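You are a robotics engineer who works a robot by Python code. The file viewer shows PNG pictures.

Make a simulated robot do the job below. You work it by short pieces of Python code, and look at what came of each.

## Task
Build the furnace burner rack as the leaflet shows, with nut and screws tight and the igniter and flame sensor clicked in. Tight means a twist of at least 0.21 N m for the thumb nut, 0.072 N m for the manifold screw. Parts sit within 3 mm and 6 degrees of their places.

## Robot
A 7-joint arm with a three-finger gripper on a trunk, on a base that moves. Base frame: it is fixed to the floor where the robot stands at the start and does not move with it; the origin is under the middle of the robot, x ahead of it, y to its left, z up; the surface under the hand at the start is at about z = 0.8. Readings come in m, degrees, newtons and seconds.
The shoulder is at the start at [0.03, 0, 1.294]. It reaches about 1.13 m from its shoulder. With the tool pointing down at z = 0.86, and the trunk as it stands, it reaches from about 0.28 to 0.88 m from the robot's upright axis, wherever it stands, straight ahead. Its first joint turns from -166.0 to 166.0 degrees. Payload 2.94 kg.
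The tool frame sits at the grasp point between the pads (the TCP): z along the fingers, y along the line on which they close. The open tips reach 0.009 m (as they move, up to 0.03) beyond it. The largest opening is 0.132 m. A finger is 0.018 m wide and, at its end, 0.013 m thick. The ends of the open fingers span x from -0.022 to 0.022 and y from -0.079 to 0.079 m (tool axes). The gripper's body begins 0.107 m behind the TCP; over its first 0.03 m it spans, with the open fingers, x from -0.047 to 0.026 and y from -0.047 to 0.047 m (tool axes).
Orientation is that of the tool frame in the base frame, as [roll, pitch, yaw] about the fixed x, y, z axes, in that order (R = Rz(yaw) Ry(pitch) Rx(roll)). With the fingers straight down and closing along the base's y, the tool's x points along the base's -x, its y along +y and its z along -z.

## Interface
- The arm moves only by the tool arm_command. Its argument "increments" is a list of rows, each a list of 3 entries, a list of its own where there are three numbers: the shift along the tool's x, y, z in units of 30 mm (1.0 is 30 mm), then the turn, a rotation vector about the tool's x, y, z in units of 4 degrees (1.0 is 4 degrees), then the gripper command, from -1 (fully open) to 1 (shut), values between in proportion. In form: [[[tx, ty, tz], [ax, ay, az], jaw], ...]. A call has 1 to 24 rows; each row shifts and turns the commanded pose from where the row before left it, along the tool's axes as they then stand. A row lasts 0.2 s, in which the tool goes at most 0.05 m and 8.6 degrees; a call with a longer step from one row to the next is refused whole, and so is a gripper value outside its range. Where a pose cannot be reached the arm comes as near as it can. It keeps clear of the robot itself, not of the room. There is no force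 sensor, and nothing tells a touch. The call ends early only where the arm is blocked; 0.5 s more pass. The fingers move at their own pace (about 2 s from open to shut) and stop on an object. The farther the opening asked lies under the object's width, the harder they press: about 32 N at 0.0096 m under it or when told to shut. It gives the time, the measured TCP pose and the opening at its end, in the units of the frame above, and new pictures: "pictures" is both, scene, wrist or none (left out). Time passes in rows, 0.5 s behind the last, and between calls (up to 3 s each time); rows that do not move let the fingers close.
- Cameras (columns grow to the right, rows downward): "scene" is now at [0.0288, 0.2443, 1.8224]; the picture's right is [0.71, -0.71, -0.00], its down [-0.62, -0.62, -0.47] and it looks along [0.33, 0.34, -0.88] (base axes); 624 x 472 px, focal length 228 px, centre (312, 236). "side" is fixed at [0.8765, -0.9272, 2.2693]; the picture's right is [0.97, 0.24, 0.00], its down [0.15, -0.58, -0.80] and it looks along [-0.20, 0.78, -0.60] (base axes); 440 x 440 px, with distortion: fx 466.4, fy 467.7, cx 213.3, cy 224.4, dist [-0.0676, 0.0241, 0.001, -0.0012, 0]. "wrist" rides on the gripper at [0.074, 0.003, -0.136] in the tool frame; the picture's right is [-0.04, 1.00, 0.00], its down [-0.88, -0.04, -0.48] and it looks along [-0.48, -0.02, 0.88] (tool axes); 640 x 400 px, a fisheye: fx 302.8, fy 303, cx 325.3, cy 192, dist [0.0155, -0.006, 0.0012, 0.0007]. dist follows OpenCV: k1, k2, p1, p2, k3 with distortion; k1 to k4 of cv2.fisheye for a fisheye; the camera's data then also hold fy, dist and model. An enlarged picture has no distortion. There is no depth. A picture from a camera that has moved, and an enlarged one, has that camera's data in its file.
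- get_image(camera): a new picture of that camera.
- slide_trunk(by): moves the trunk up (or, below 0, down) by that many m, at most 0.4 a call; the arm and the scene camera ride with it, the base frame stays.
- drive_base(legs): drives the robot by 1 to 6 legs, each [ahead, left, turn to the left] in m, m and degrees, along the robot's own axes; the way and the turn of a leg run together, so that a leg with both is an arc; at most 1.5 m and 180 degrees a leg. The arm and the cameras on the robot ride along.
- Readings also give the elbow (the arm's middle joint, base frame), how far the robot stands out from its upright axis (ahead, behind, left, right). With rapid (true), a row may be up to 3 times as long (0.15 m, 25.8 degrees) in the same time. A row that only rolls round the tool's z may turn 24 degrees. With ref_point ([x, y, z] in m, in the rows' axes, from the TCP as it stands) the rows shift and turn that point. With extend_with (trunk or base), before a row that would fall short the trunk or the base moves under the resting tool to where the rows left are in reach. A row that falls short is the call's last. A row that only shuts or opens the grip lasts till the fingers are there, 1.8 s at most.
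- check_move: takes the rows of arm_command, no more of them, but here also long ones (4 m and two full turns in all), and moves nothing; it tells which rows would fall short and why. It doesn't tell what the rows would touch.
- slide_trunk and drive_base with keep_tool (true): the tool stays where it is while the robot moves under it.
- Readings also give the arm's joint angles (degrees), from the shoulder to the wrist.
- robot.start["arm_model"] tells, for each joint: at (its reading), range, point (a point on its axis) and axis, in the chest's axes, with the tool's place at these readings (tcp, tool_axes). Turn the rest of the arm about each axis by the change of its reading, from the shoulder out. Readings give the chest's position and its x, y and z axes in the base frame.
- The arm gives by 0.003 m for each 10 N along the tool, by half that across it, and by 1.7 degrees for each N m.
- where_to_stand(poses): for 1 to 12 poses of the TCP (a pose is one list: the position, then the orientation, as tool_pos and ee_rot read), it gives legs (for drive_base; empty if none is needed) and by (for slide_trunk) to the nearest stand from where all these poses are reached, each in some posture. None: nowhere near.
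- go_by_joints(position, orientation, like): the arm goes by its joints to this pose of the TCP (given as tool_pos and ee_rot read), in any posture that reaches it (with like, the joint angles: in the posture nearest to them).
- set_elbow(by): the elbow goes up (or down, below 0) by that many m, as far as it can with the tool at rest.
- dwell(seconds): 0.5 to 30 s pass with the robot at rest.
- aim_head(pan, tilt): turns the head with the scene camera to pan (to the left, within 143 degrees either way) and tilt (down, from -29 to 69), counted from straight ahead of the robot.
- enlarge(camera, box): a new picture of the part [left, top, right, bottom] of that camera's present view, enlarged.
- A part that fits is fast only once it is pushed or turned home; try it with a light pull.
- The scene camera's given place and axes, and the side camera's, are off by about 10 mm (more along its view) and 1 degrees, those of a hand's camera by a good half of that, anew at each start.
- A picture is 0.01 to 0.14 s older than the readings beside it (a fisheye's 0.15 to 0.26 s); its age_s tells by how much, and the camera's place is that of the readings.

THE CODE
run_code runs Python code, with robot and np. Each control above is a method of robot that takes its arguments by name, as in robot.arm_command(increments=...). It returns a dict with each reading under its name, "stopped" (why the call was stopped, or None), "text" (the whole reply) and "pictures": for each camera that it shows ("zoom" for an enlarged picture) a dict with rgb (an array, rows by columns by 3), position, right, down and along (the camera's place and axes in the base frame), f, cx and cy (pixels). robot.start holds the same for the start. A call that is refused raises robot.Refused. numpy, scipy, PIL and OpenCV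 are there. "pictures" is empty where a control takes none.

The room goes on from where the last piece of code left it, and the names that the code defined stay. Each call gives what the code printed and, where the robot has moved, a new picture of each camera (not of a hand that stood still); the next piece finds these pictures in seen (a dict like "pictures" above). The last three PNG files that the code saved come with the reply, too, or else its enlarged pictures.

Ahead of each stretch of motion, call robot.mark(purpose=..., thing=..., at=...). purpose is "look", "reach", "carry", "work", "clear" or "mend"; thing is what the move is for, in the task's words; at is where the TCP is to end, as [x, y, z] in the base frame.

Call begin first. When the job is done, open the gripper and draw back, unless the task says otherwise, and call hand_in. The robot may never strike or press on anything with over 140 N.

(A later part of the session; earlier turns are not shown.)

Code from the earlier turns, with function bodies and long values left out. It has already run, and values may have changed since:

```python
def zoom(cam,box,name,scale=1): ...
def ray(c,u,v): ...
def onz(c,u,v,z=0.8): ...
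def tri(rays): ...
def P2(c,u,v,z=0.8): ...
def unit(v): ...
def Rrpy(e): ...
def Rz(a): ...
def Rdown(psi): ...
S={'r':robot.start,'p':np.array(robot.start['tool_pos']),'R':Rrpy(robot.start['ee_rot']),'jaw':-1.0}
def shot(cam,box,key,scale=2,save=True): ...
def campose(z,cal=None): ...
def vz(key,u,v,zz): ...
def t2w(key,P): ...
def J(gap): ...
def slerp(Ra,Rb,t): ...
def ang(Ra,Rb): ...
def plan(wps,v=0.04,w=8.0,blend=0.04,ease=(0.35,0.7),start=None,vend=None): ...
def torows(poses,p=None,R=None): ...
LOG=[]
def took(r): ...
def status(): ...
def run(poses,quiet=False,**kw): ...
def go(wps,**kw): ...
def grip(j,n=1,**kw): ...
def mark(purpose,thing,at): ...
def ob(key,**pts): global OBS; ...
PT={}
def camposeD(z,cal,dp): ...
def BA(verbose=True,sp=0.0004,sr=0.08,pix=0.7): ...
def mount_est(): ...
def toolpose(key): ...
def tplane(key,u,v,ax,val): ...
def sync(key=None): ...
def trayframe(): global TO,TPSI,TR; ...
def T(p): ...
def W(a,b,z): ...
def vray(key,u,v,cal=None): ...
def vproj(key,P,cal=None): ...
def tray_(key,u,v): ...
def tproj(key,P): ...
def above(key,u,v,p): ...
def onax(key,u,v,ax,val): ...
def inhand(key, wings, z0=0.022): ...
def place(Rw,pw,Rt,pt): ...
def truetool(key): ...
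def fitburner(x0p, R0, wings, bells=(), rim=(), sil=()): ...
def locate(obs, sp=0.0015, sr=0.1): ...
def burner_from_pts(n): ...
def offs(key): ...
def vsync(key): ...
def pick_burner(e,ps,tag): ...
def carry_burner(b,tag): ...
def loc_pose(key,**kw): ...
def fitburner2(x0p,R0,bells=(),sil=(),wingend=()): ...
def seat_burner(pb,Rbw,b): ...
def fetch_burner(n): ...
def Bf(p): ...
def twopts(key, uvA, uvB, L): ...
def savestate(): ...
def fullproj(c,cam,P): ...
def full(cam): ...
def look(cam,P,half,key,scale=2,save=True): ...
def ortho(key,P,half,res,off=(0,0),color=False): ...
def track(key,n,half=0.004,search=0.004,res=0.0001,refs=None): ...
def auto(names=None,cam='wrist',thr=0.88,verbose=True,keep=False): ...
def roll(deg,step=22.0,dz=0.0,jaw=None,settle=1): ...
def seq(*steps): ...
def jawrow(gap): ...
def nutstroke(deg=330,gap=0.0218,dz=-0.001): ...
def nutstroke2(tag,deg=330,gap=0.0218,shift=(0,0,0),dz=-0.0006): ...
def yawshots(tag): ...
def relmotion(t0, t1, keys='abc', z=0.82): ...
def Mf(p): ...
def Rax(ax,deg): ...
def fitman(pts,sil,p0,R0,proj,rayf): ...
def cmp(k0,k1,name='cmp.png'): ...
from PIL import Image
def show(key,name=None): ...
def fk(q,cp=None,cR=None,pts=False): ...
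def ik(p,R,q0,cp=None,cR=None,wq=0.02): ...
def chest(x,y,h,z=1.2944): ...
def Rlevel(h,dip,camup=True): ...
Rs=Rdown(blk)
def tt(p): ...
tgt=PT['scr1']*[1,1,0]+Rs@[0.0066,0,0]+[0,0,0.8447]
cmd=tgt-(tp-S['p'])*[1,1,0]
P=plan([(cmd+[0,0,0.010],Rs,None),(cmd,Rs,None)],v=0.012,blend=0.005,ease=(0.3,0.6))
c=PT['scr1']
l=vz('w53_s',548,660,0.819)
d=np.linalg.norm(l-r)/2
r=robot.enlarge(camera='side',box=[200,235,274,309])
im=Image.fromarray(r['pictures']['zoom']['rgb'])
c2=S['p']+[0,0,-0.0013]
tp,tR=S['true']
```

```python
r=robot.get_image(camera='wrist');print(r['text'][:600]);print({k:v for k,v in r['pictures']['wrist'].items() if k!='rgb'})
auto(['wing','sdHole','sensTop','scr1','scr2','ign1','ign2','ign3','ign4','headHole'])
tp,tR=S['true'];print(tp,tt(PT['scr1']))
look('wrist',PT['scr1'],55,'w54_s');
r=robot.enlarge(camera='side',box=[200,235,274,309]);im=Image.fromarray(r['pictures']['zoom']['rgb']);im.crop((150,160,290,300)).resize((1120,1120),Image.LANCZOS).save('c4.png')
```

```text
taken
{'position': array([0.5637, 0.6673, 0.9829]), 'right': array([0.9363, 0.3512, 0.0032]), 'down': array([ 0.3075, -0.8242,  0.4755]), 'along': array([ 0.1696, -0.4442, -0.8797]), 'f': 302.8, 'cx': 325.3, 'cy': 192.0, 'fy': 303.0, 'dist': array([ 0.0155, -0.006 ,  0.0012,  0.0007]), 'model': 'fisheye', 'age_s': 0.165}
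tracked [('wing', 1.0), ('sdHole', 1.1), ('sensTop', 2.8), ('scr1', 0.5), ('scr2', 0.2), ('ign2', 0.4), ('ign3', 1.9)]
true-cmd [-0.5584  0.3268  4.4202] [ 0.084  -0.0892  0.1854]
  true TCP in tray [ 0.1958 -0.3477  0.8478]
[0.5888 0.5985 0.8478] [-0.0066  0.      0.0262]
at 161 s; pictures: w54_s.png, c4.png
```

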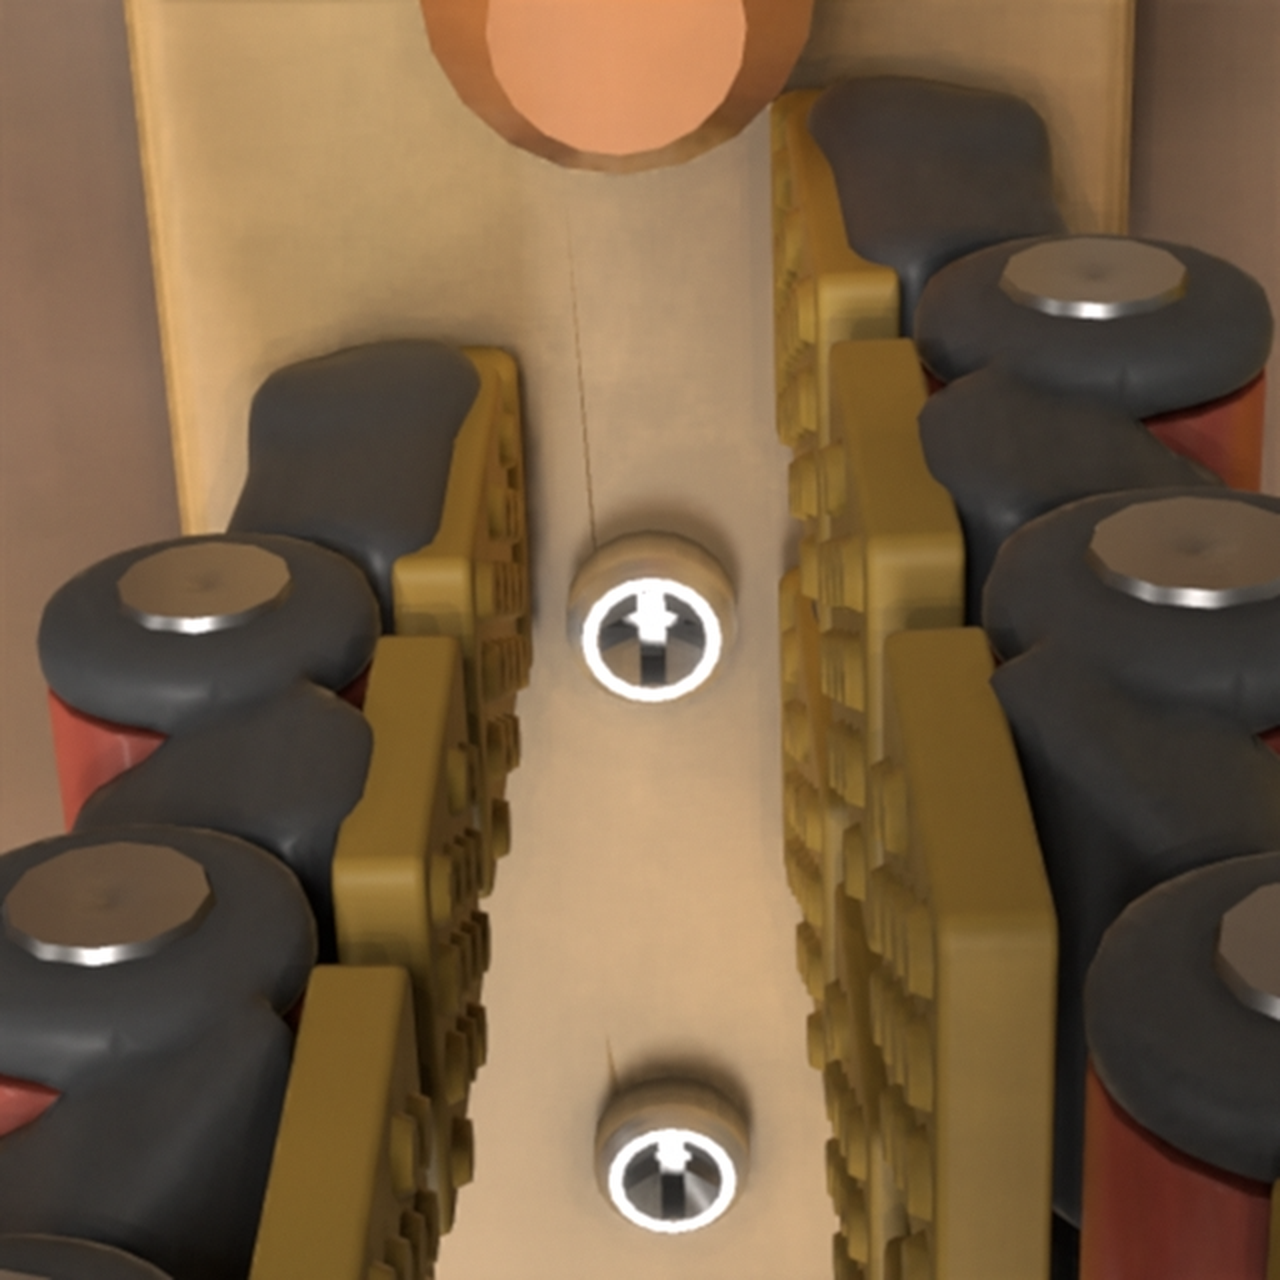

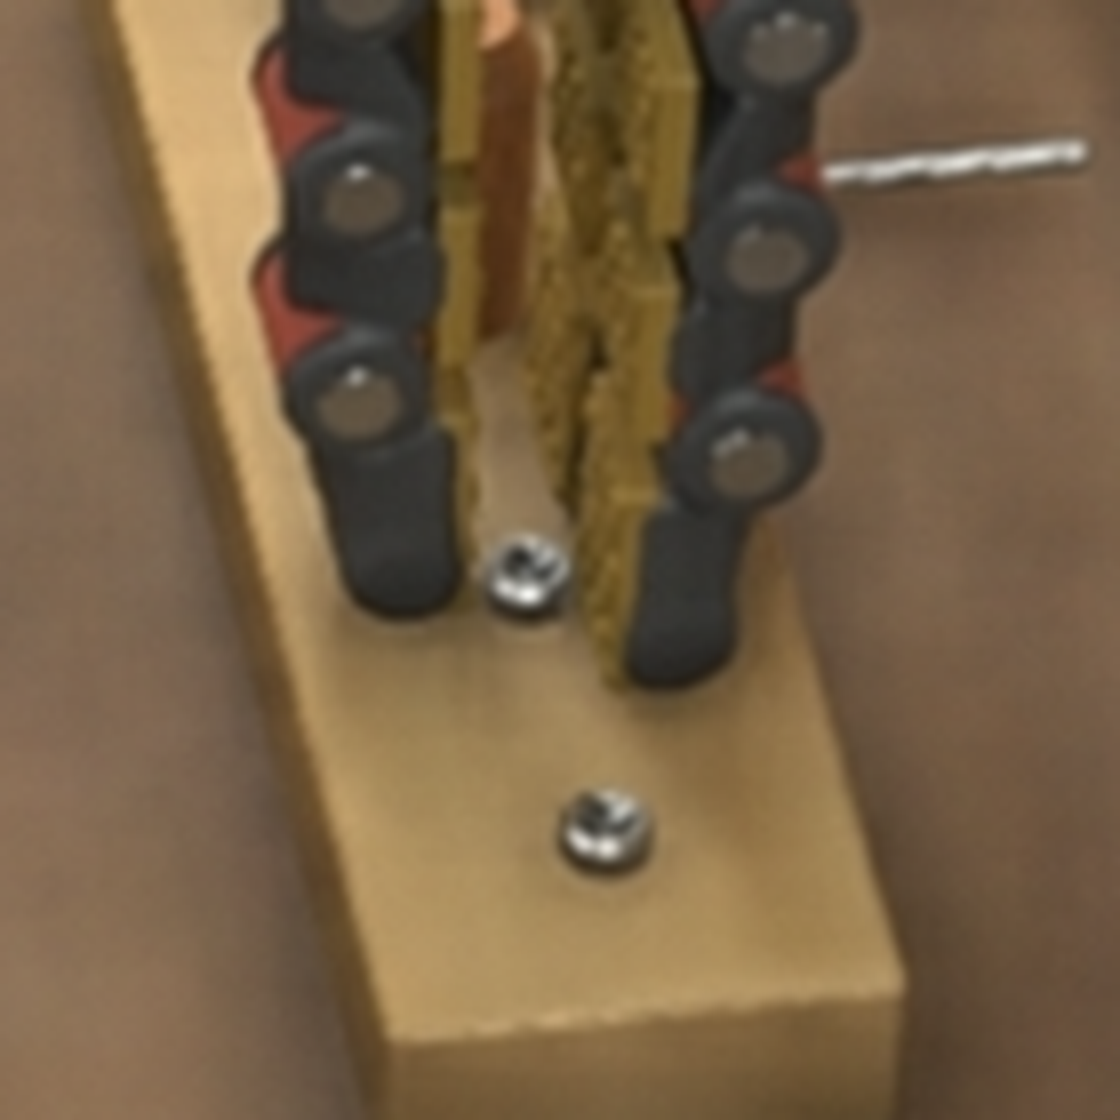

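```python
c3=S['p'].copy();c3[2]=0.8456
run([(c3,Rs,J(0.0055))]*5)
auto(['wing','sdHole','scr2','ign1','ign2','ign3','ign4','headHole'])
tp,tR=S['true'];print(tp,tt(PT['scr1']))
look('wrist',PT['scr1'],55,'w55_s');
r=robot.enlarge(camera='side',box=[200,235,274,309]);im=Image.fromarray(r['pictures']['zoom']['rgb']);im.crop((150,160,290,300)).resize((1120,1120),Image.LANCZOS).save('c4.png')
```

```text
5 rows
t 161.8 pos [0.5886, 0.5966, 0.8479] rot [180.0, 0.0, 112.8] gap 0.0089 j [2.3, 58.7, 9.3, 80.9, 0.0, 30.7, 85.9] stop None
  meas-cmd mm [-0.7867 -1.5668  2.3   ] deg [ 0.    -0.     0.012] base [-0.0706, 0.3687, 20.9] chest z 1.29
tracked [('wing', 1.1), ('sdHole', 1.0), ('ign2', 0.5)]
true-cmd [-0.7559 -0.0228  0.842 ] [ 0.0115 -0.0426  0.1871]
  true TCP in tray [ 0.1955 -0.348   0.8464]
[0.5886 0.5981 0.8464] [-0.0063  0.0004  0.0249]
at 162 s; pictures: scene, wrist, side, w55_s.png, c4.png
```

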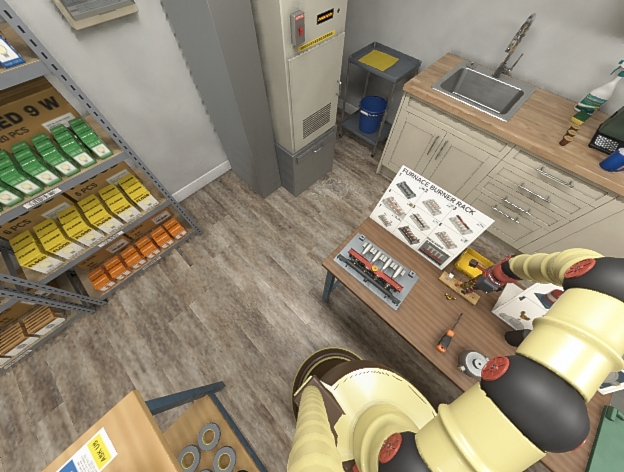

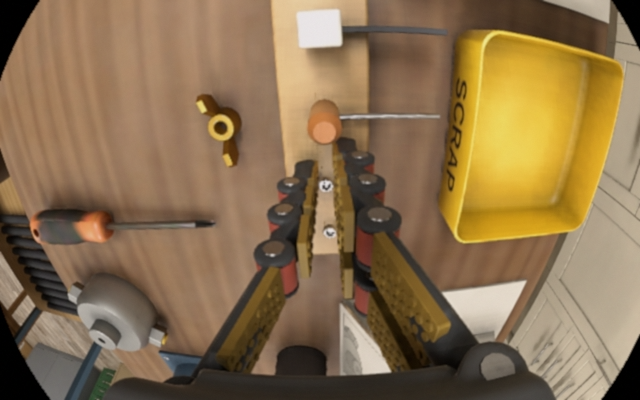

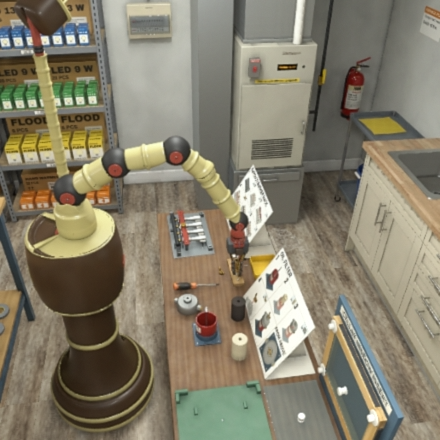

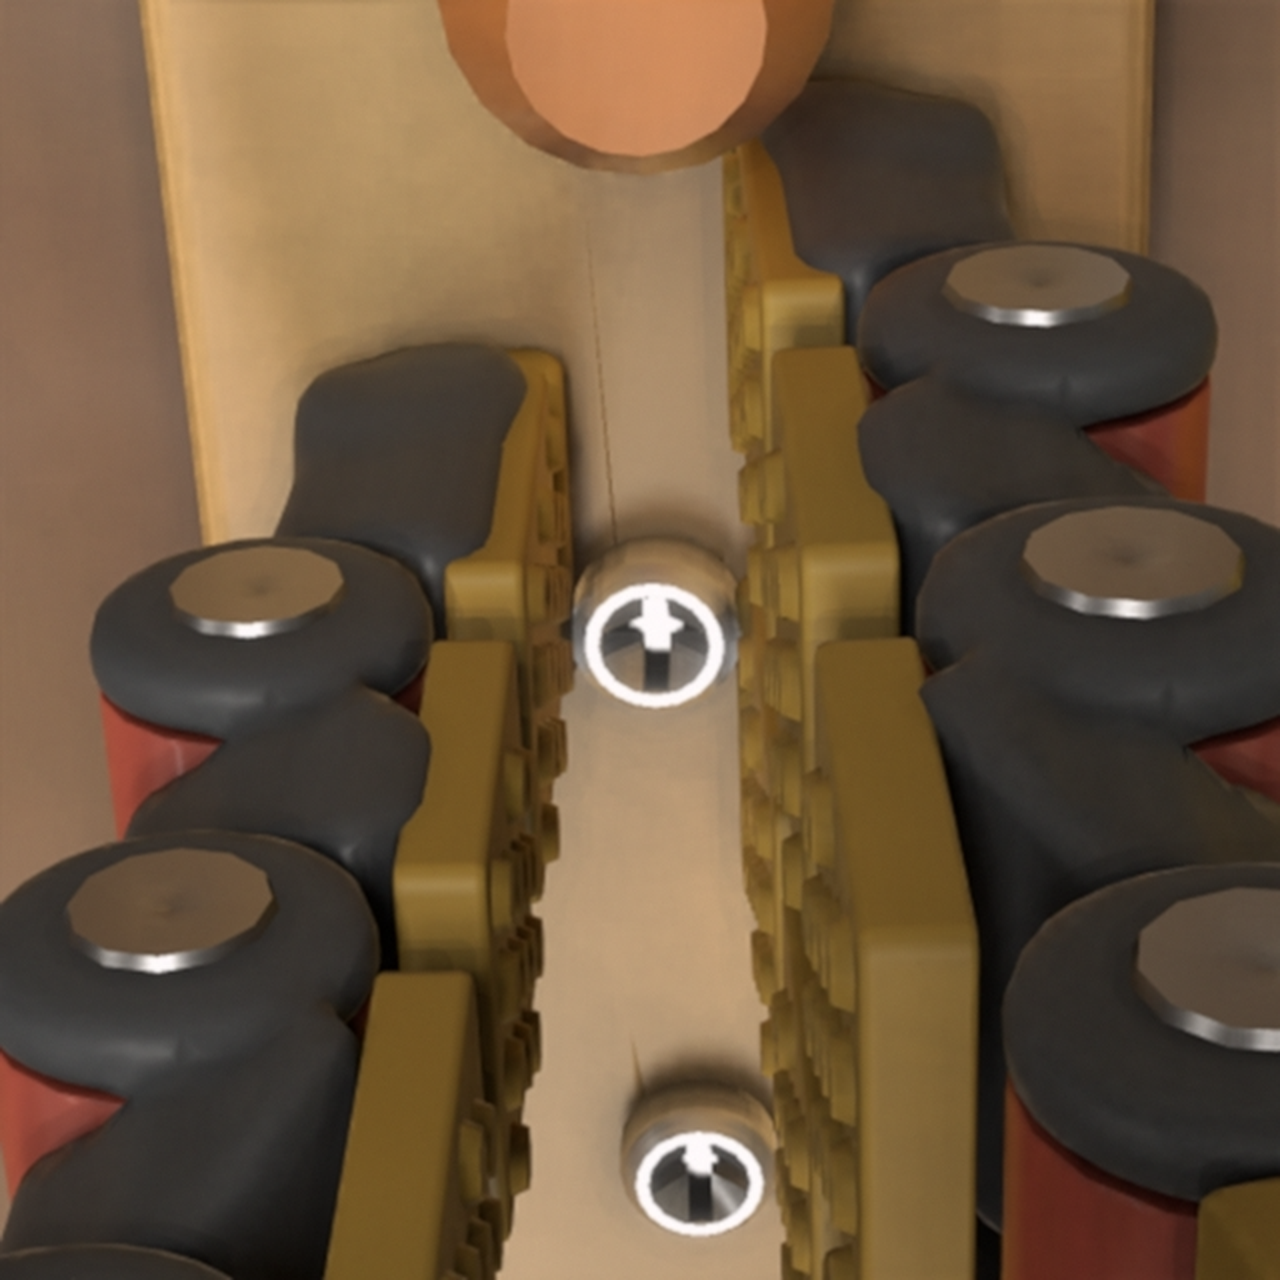

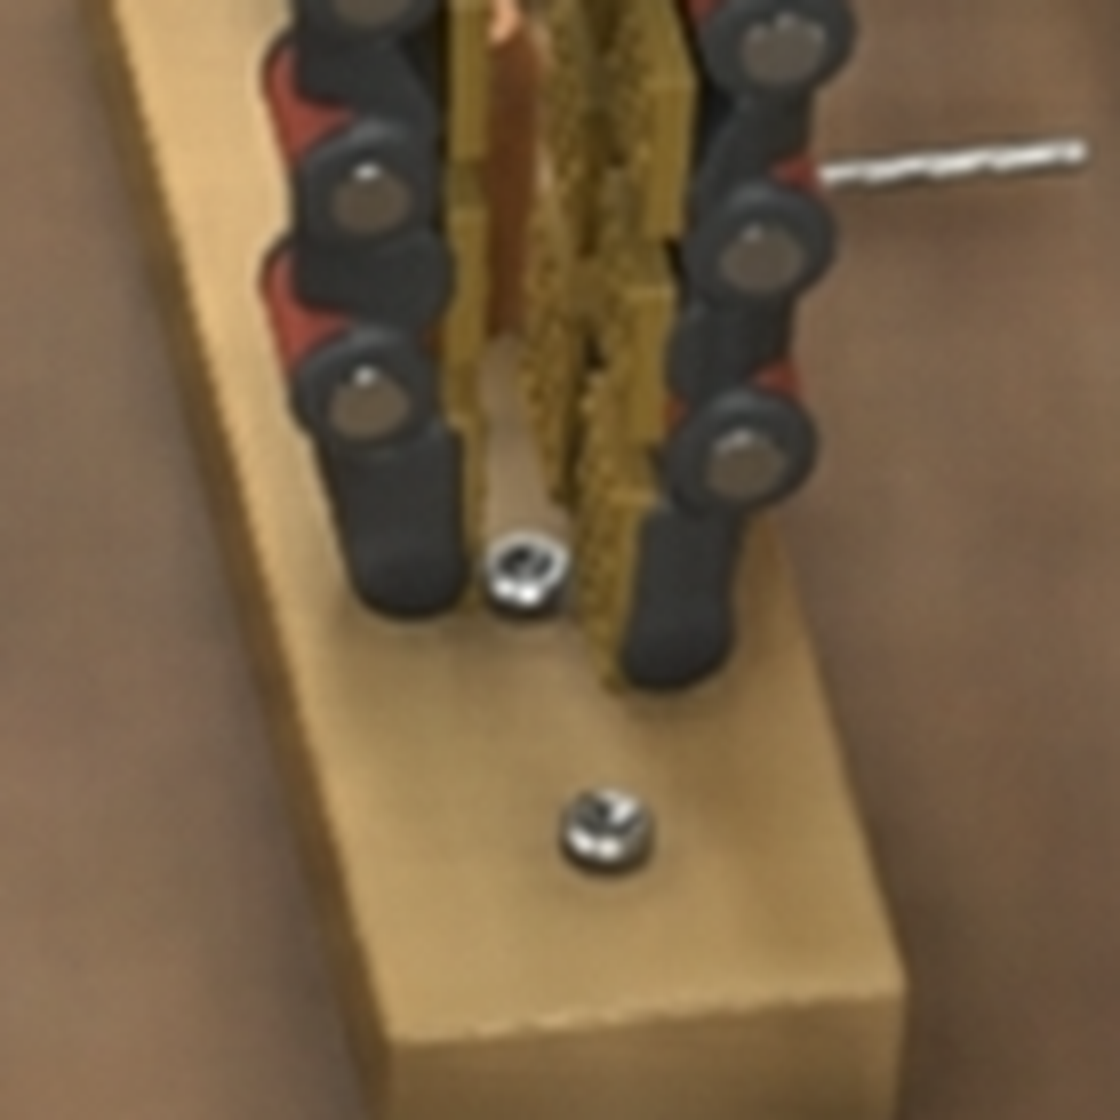

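```python
mark('carry','manifold screw',PT['holeR']+[0,0,0.04])
c4=S['p']+[0,0,0.0085]
run([(S['p']+[0,0,0.002],Rs,S['jaw']),(S['p']+[0,0,0.0055],Rs,S['jaw']),(c4,Rs,S['jaw'])])
auto(['wing','sdHole','scr2','ign1','ign2','ign3','ign4','headHole'])
tp,tR=S['true'];print(tp)
look('wrist',tp+tR@[-0.0065,0,0.025],55,'w56_s');
r=robot.enlarge(camera='side',box=[200,235,274,309]);im=Image.fromarray(r['pictures']['zoom']['rgb']);im.crop((150,160,290,300)).resize((1120,1120),Image.LANCZOS).save('c4.png')
```

```text
3 rows
t 162.8 pos [0.5888, 0.5968, 0.8536] rot [180.0, 0.1, 112.8] gap 0.0089 j [2.3, 57.8, 9.4, 81.5, 0.0, 30.8, 85.9] stop None
  meas-cmd mm [-0.5867 -1.3668 -0.5   ] deg [-0.0922 -0.0387  0.012 ] base [-0.0706, 0.3687, 20.9] chest z 1.2908
tracked [('wing', 1.1), ('sdHole', 0.9), ('scr2', 1.7), ('ign2', 1.8), ('ign3', 0.9)]
true-cmd [-1.4589 -0.7285 -2.1936] [-0.1175 -0.0601  0.0834]
  true TCP in tray [ 0.1946 -0.3483  0.8519]
[0.5879 0.5974 0.8519]
at 163 s; pictures: scene, wrist, side, w56_s.png, c4.png
```

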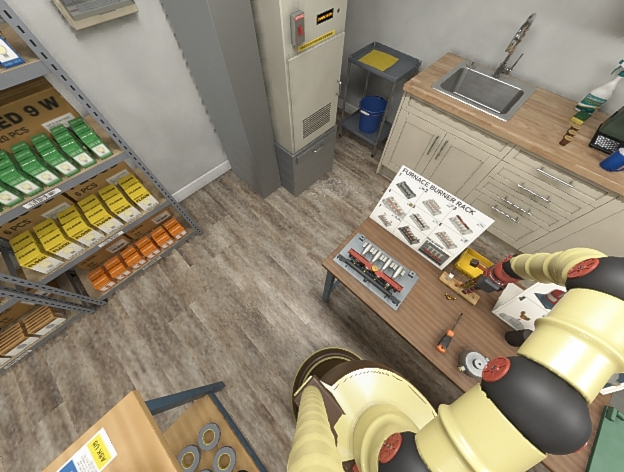

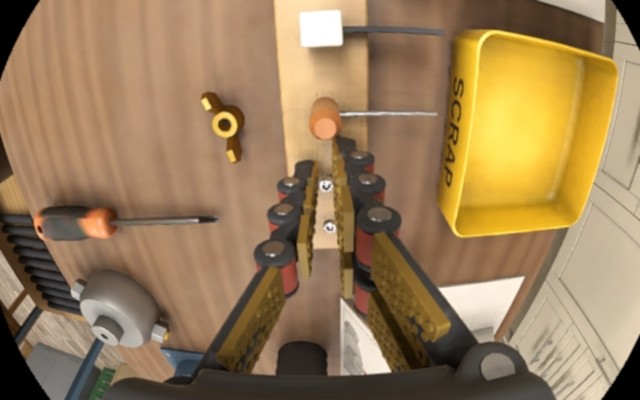

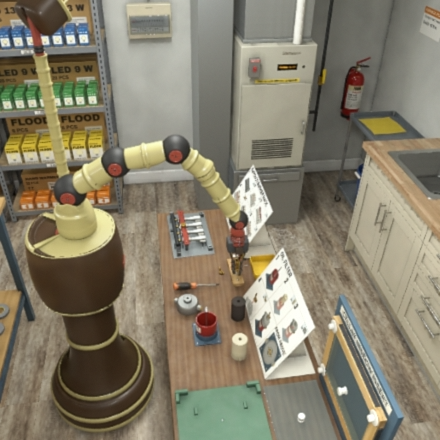

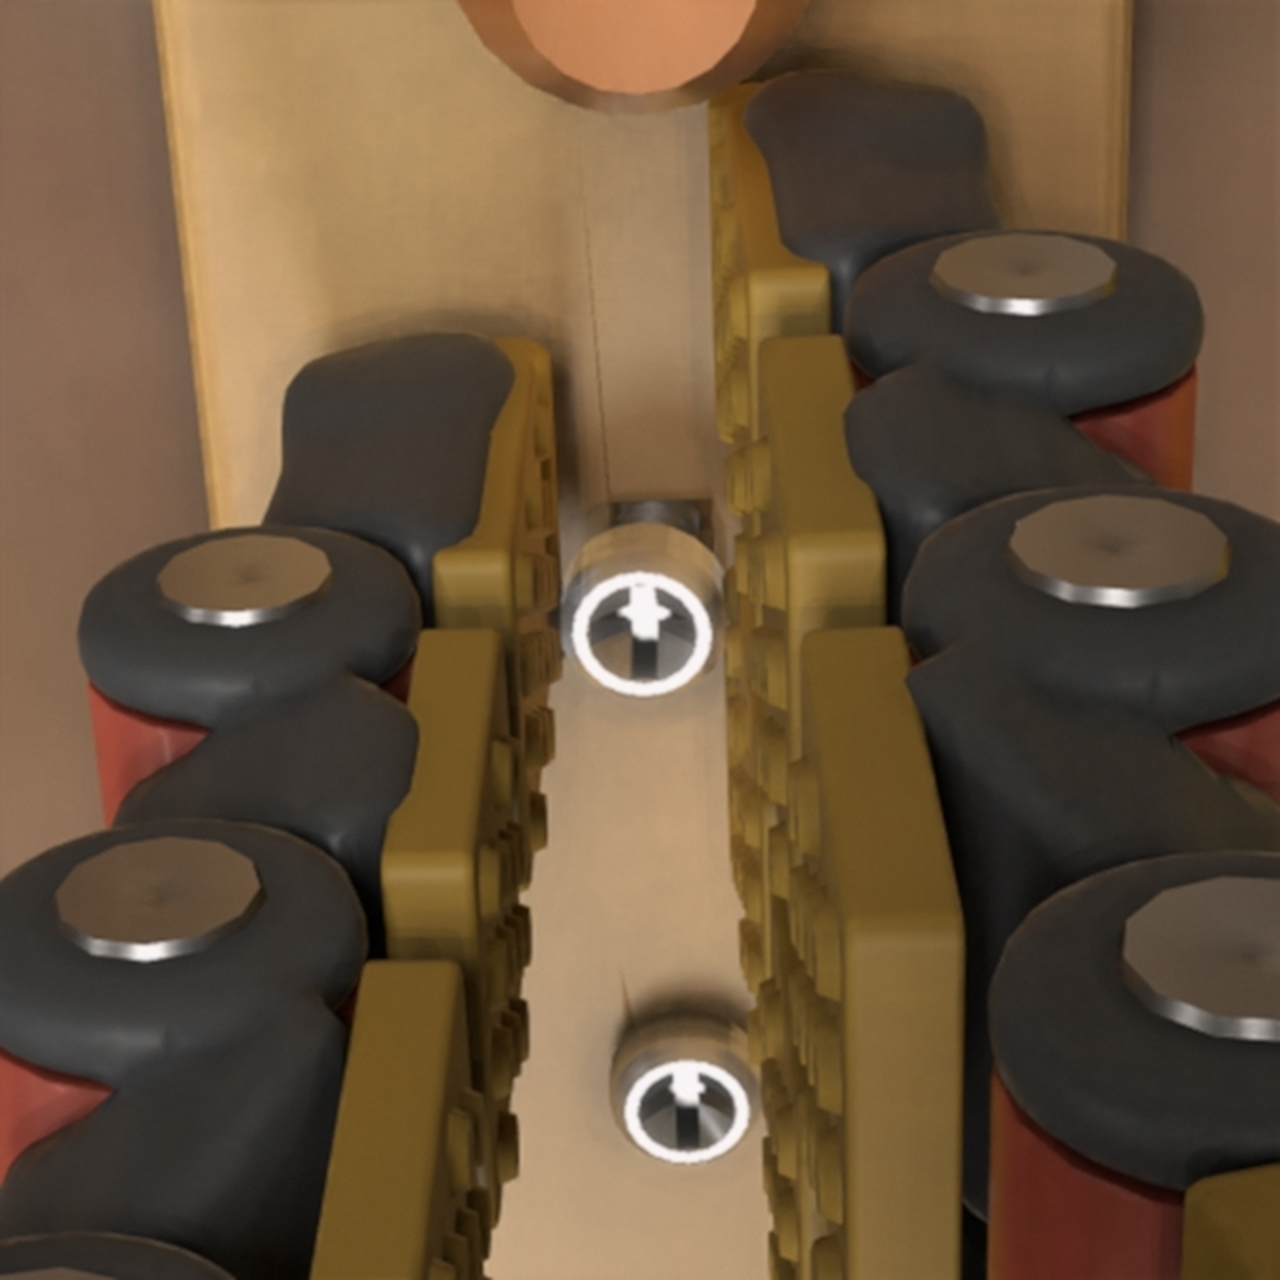

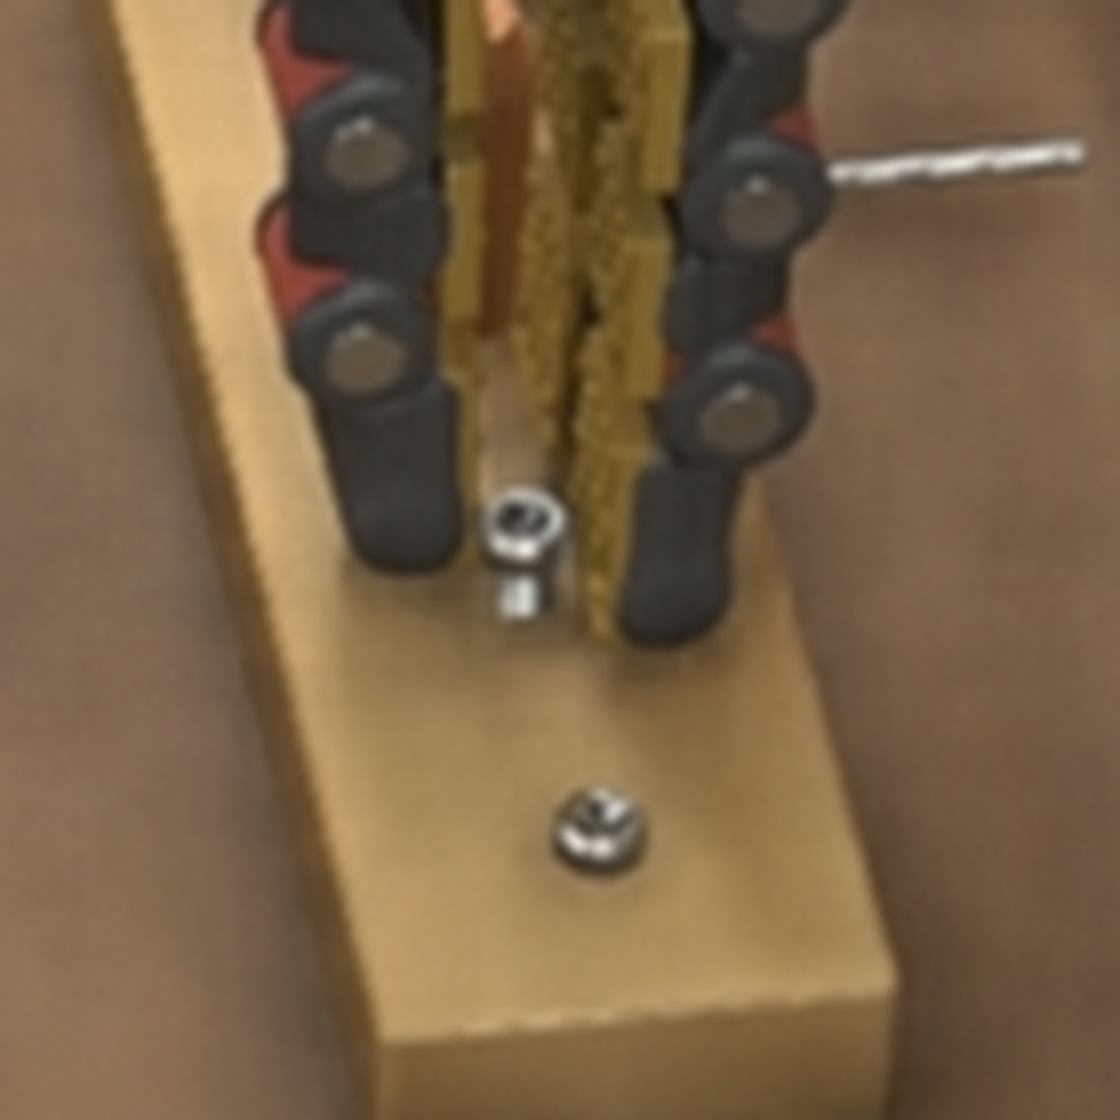

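```python
sc_t=np.array([-0.0063,0.0,0.0249])
Rr=Rdown(TPSI-90+15)
hR=PT['holeR']+TR@[0,0.0003,0]
hv=hR*[1,1,0]-Rr@(sc_t*[1,1,0])+[0,0,0.870]
P=plan([(np.r_[S['p'][:2],0.905],Rs,None),(np.r_[hv[:2],0.900],Rr,None),(hv,Rr,None)],v=0.032,blend=0.02,ease=(0.25,0.55,0.8))
print([np.round(p[0],3).tolist() for p in P])
run(P+[P[-1]]*2)
auto(['FR','BR','sockR','sockR3','sockR4','pinR','wing','sdHole','FL','BL','pinL','headHole'])
tp,tR=S['true']
look('wrist',tp+tR@[-0.0065,0,0.035],55,'w57_s');look('scene',PT['holeR'],52,'s57')
def sidezoom(P,key,half=37,crop=70):
    uv,_=fullproj(full('side'),'side',P);z=shot('side',[uv[0]-half,uv[1]-half,uv[0]+half,uv[1]+half],key,scale=8,save=False)
    im=Image.fromarray(z['rgb']).resize((3520,3520),Image.LANCZOS);c=vproj(key,P).round().astype(int);o=(int(c[0]-crop*8),int(c[1]-crop*8));z['off']=o
    im.crop((o[0],o[1],o[0]+crop*16,o[1]+crop*16)).save(key+'.png')
sidezoom(PT['holeR']+[0,0,0.015],'d57')
```

```text
[[0.589, 0.598, 0.862], [0.589, 0.598, 0.879], [0.582, 0.6, 0.902], [0.552, 0.609, 0.904], [0.522, 0.617, 0.904], [0.492, 0.626, 0.903], [0.462, 0.634, 0.903], [0.431, 0.643, 0.902], [0.401, 0.651, 0.902], [0.371, 0.66, 0.901], [0.341, 0.668, 0.901], [0.31, 0.677, 0.9], [0.288, 0.683, 0.894], [0.285, 0.684, 0.878], [0.285, 0.684, 0.87]]
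17 rows
t 166.4 pos [0.2833, 0.684, 0.8711] rot [-179.8, -0.1, 129.9] gap 0.0089 j [-21.4, 37.0, 24.2, 112.1, 2.0, 6.6, 90.6] stop None
  meas-cmd mm [-1.4525 -0.2631  1.1   ] deg [-0.0517  0.2175 -0.0811] base [-0.0706, 0.3686, 20.9] chest z 1.2959
tracked [('BR', 2.5), ('sockR', 2.8)]
true-cmd [-1.3337  1.6037  1.8436] [0.0576 0.2645 0.091 ]
  true TCP in tray [-0.0441 -0.1396  0.8718]
at 166 s; pictures: scene, wrist, side, w57_s.png, s57.png, d57.png
```

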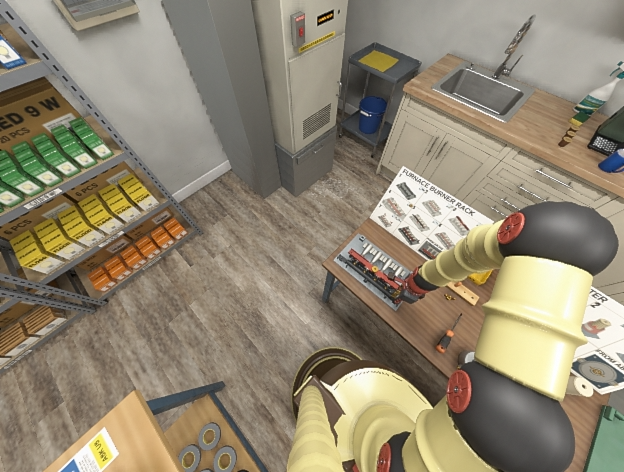

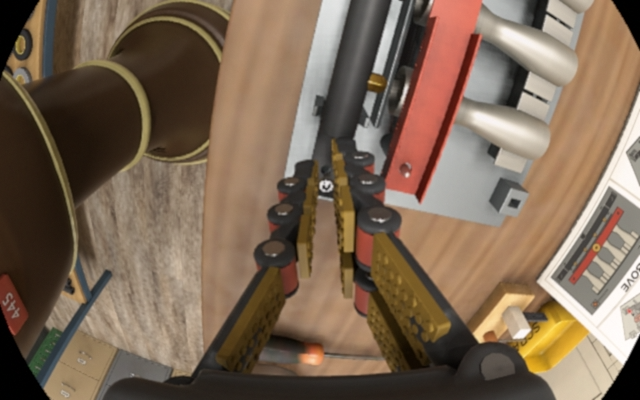

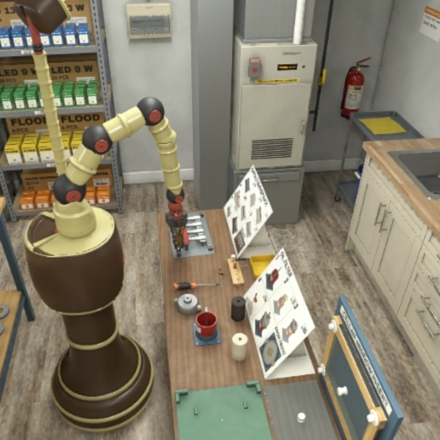

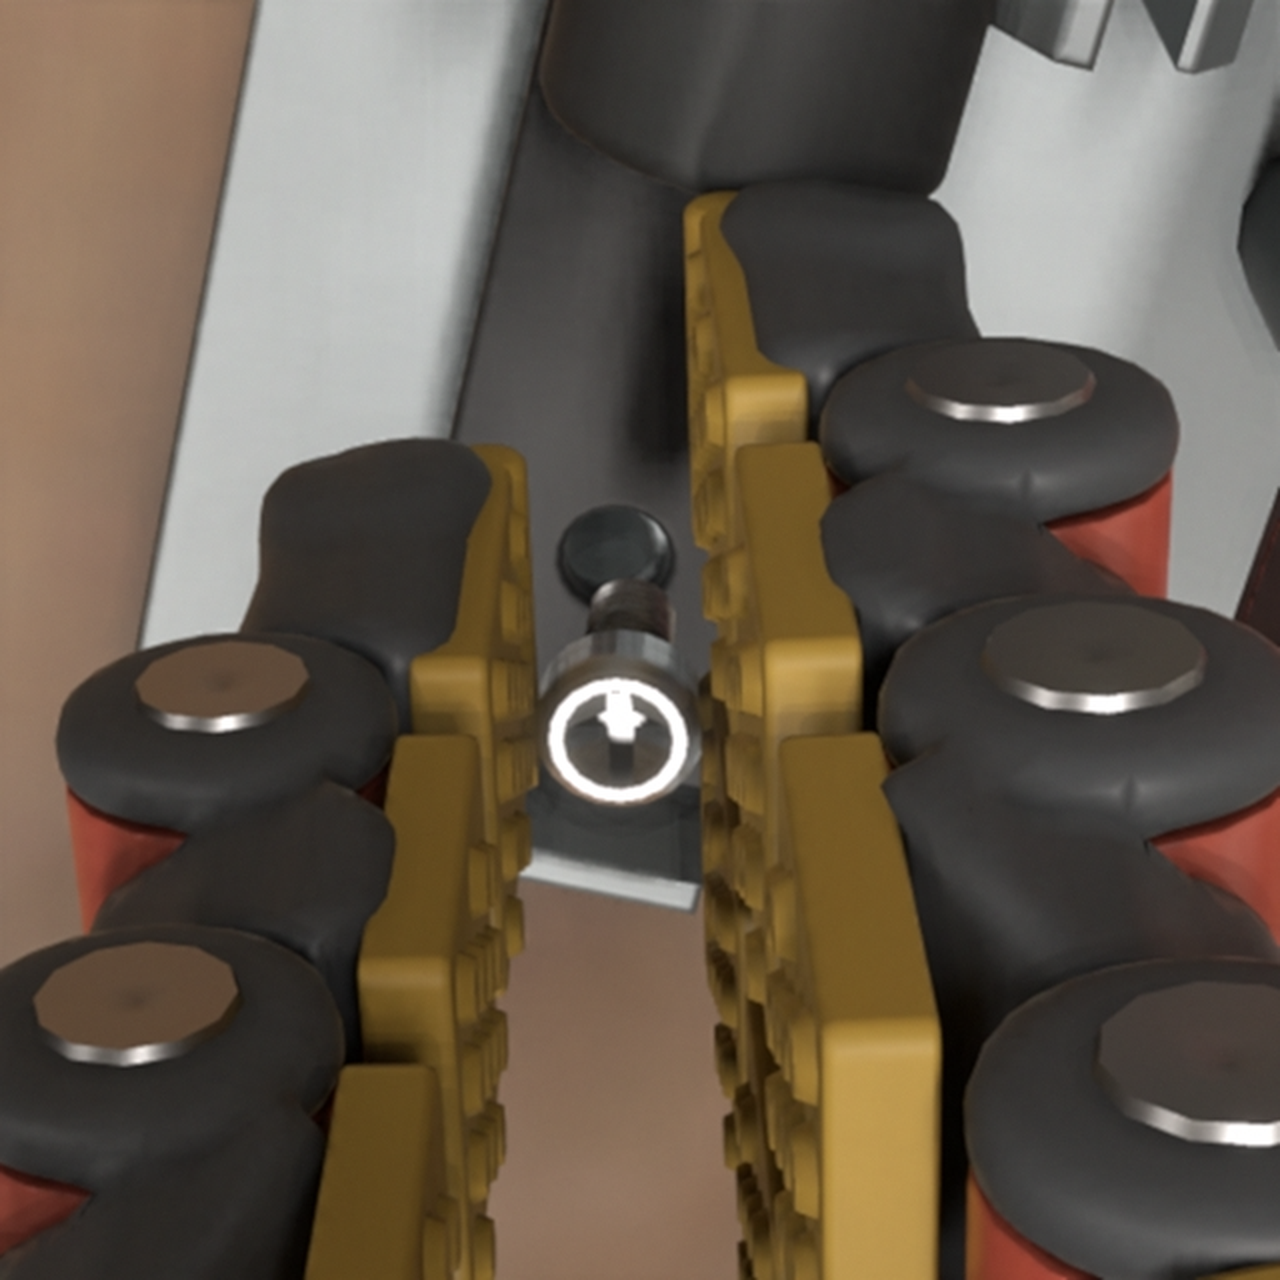

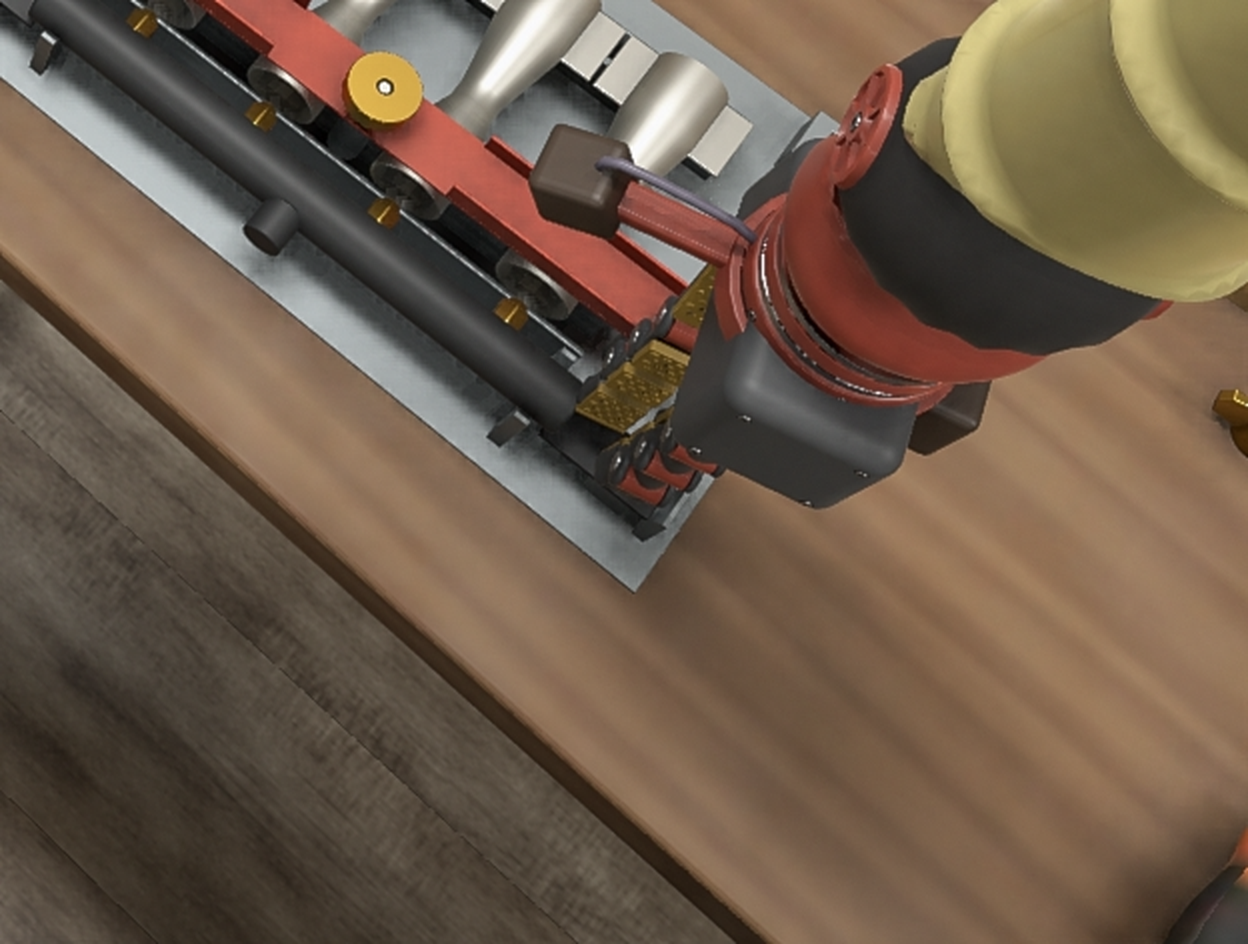

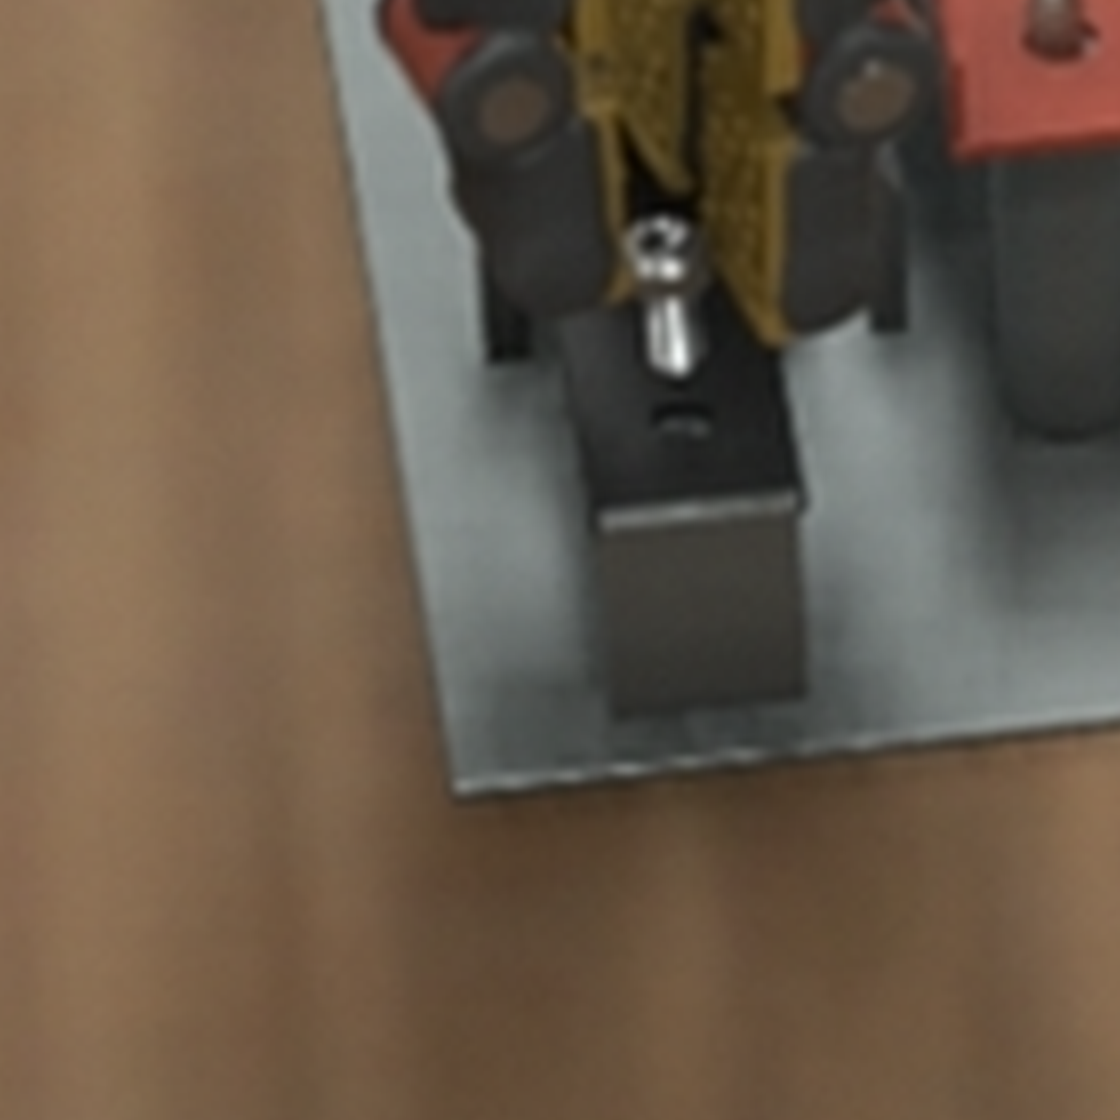

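```python
Image.open('w57_s.png').crop((490,480,750,830)).resize((910,1225),Image.LANCZOS).save('c1.png')
look('wrist',PT['pinR']+TR@[0.04,-0.01,-0.02],120,'w57_b')
```

```text
at 166 s; pictures: c1.png, w57_b.png
```

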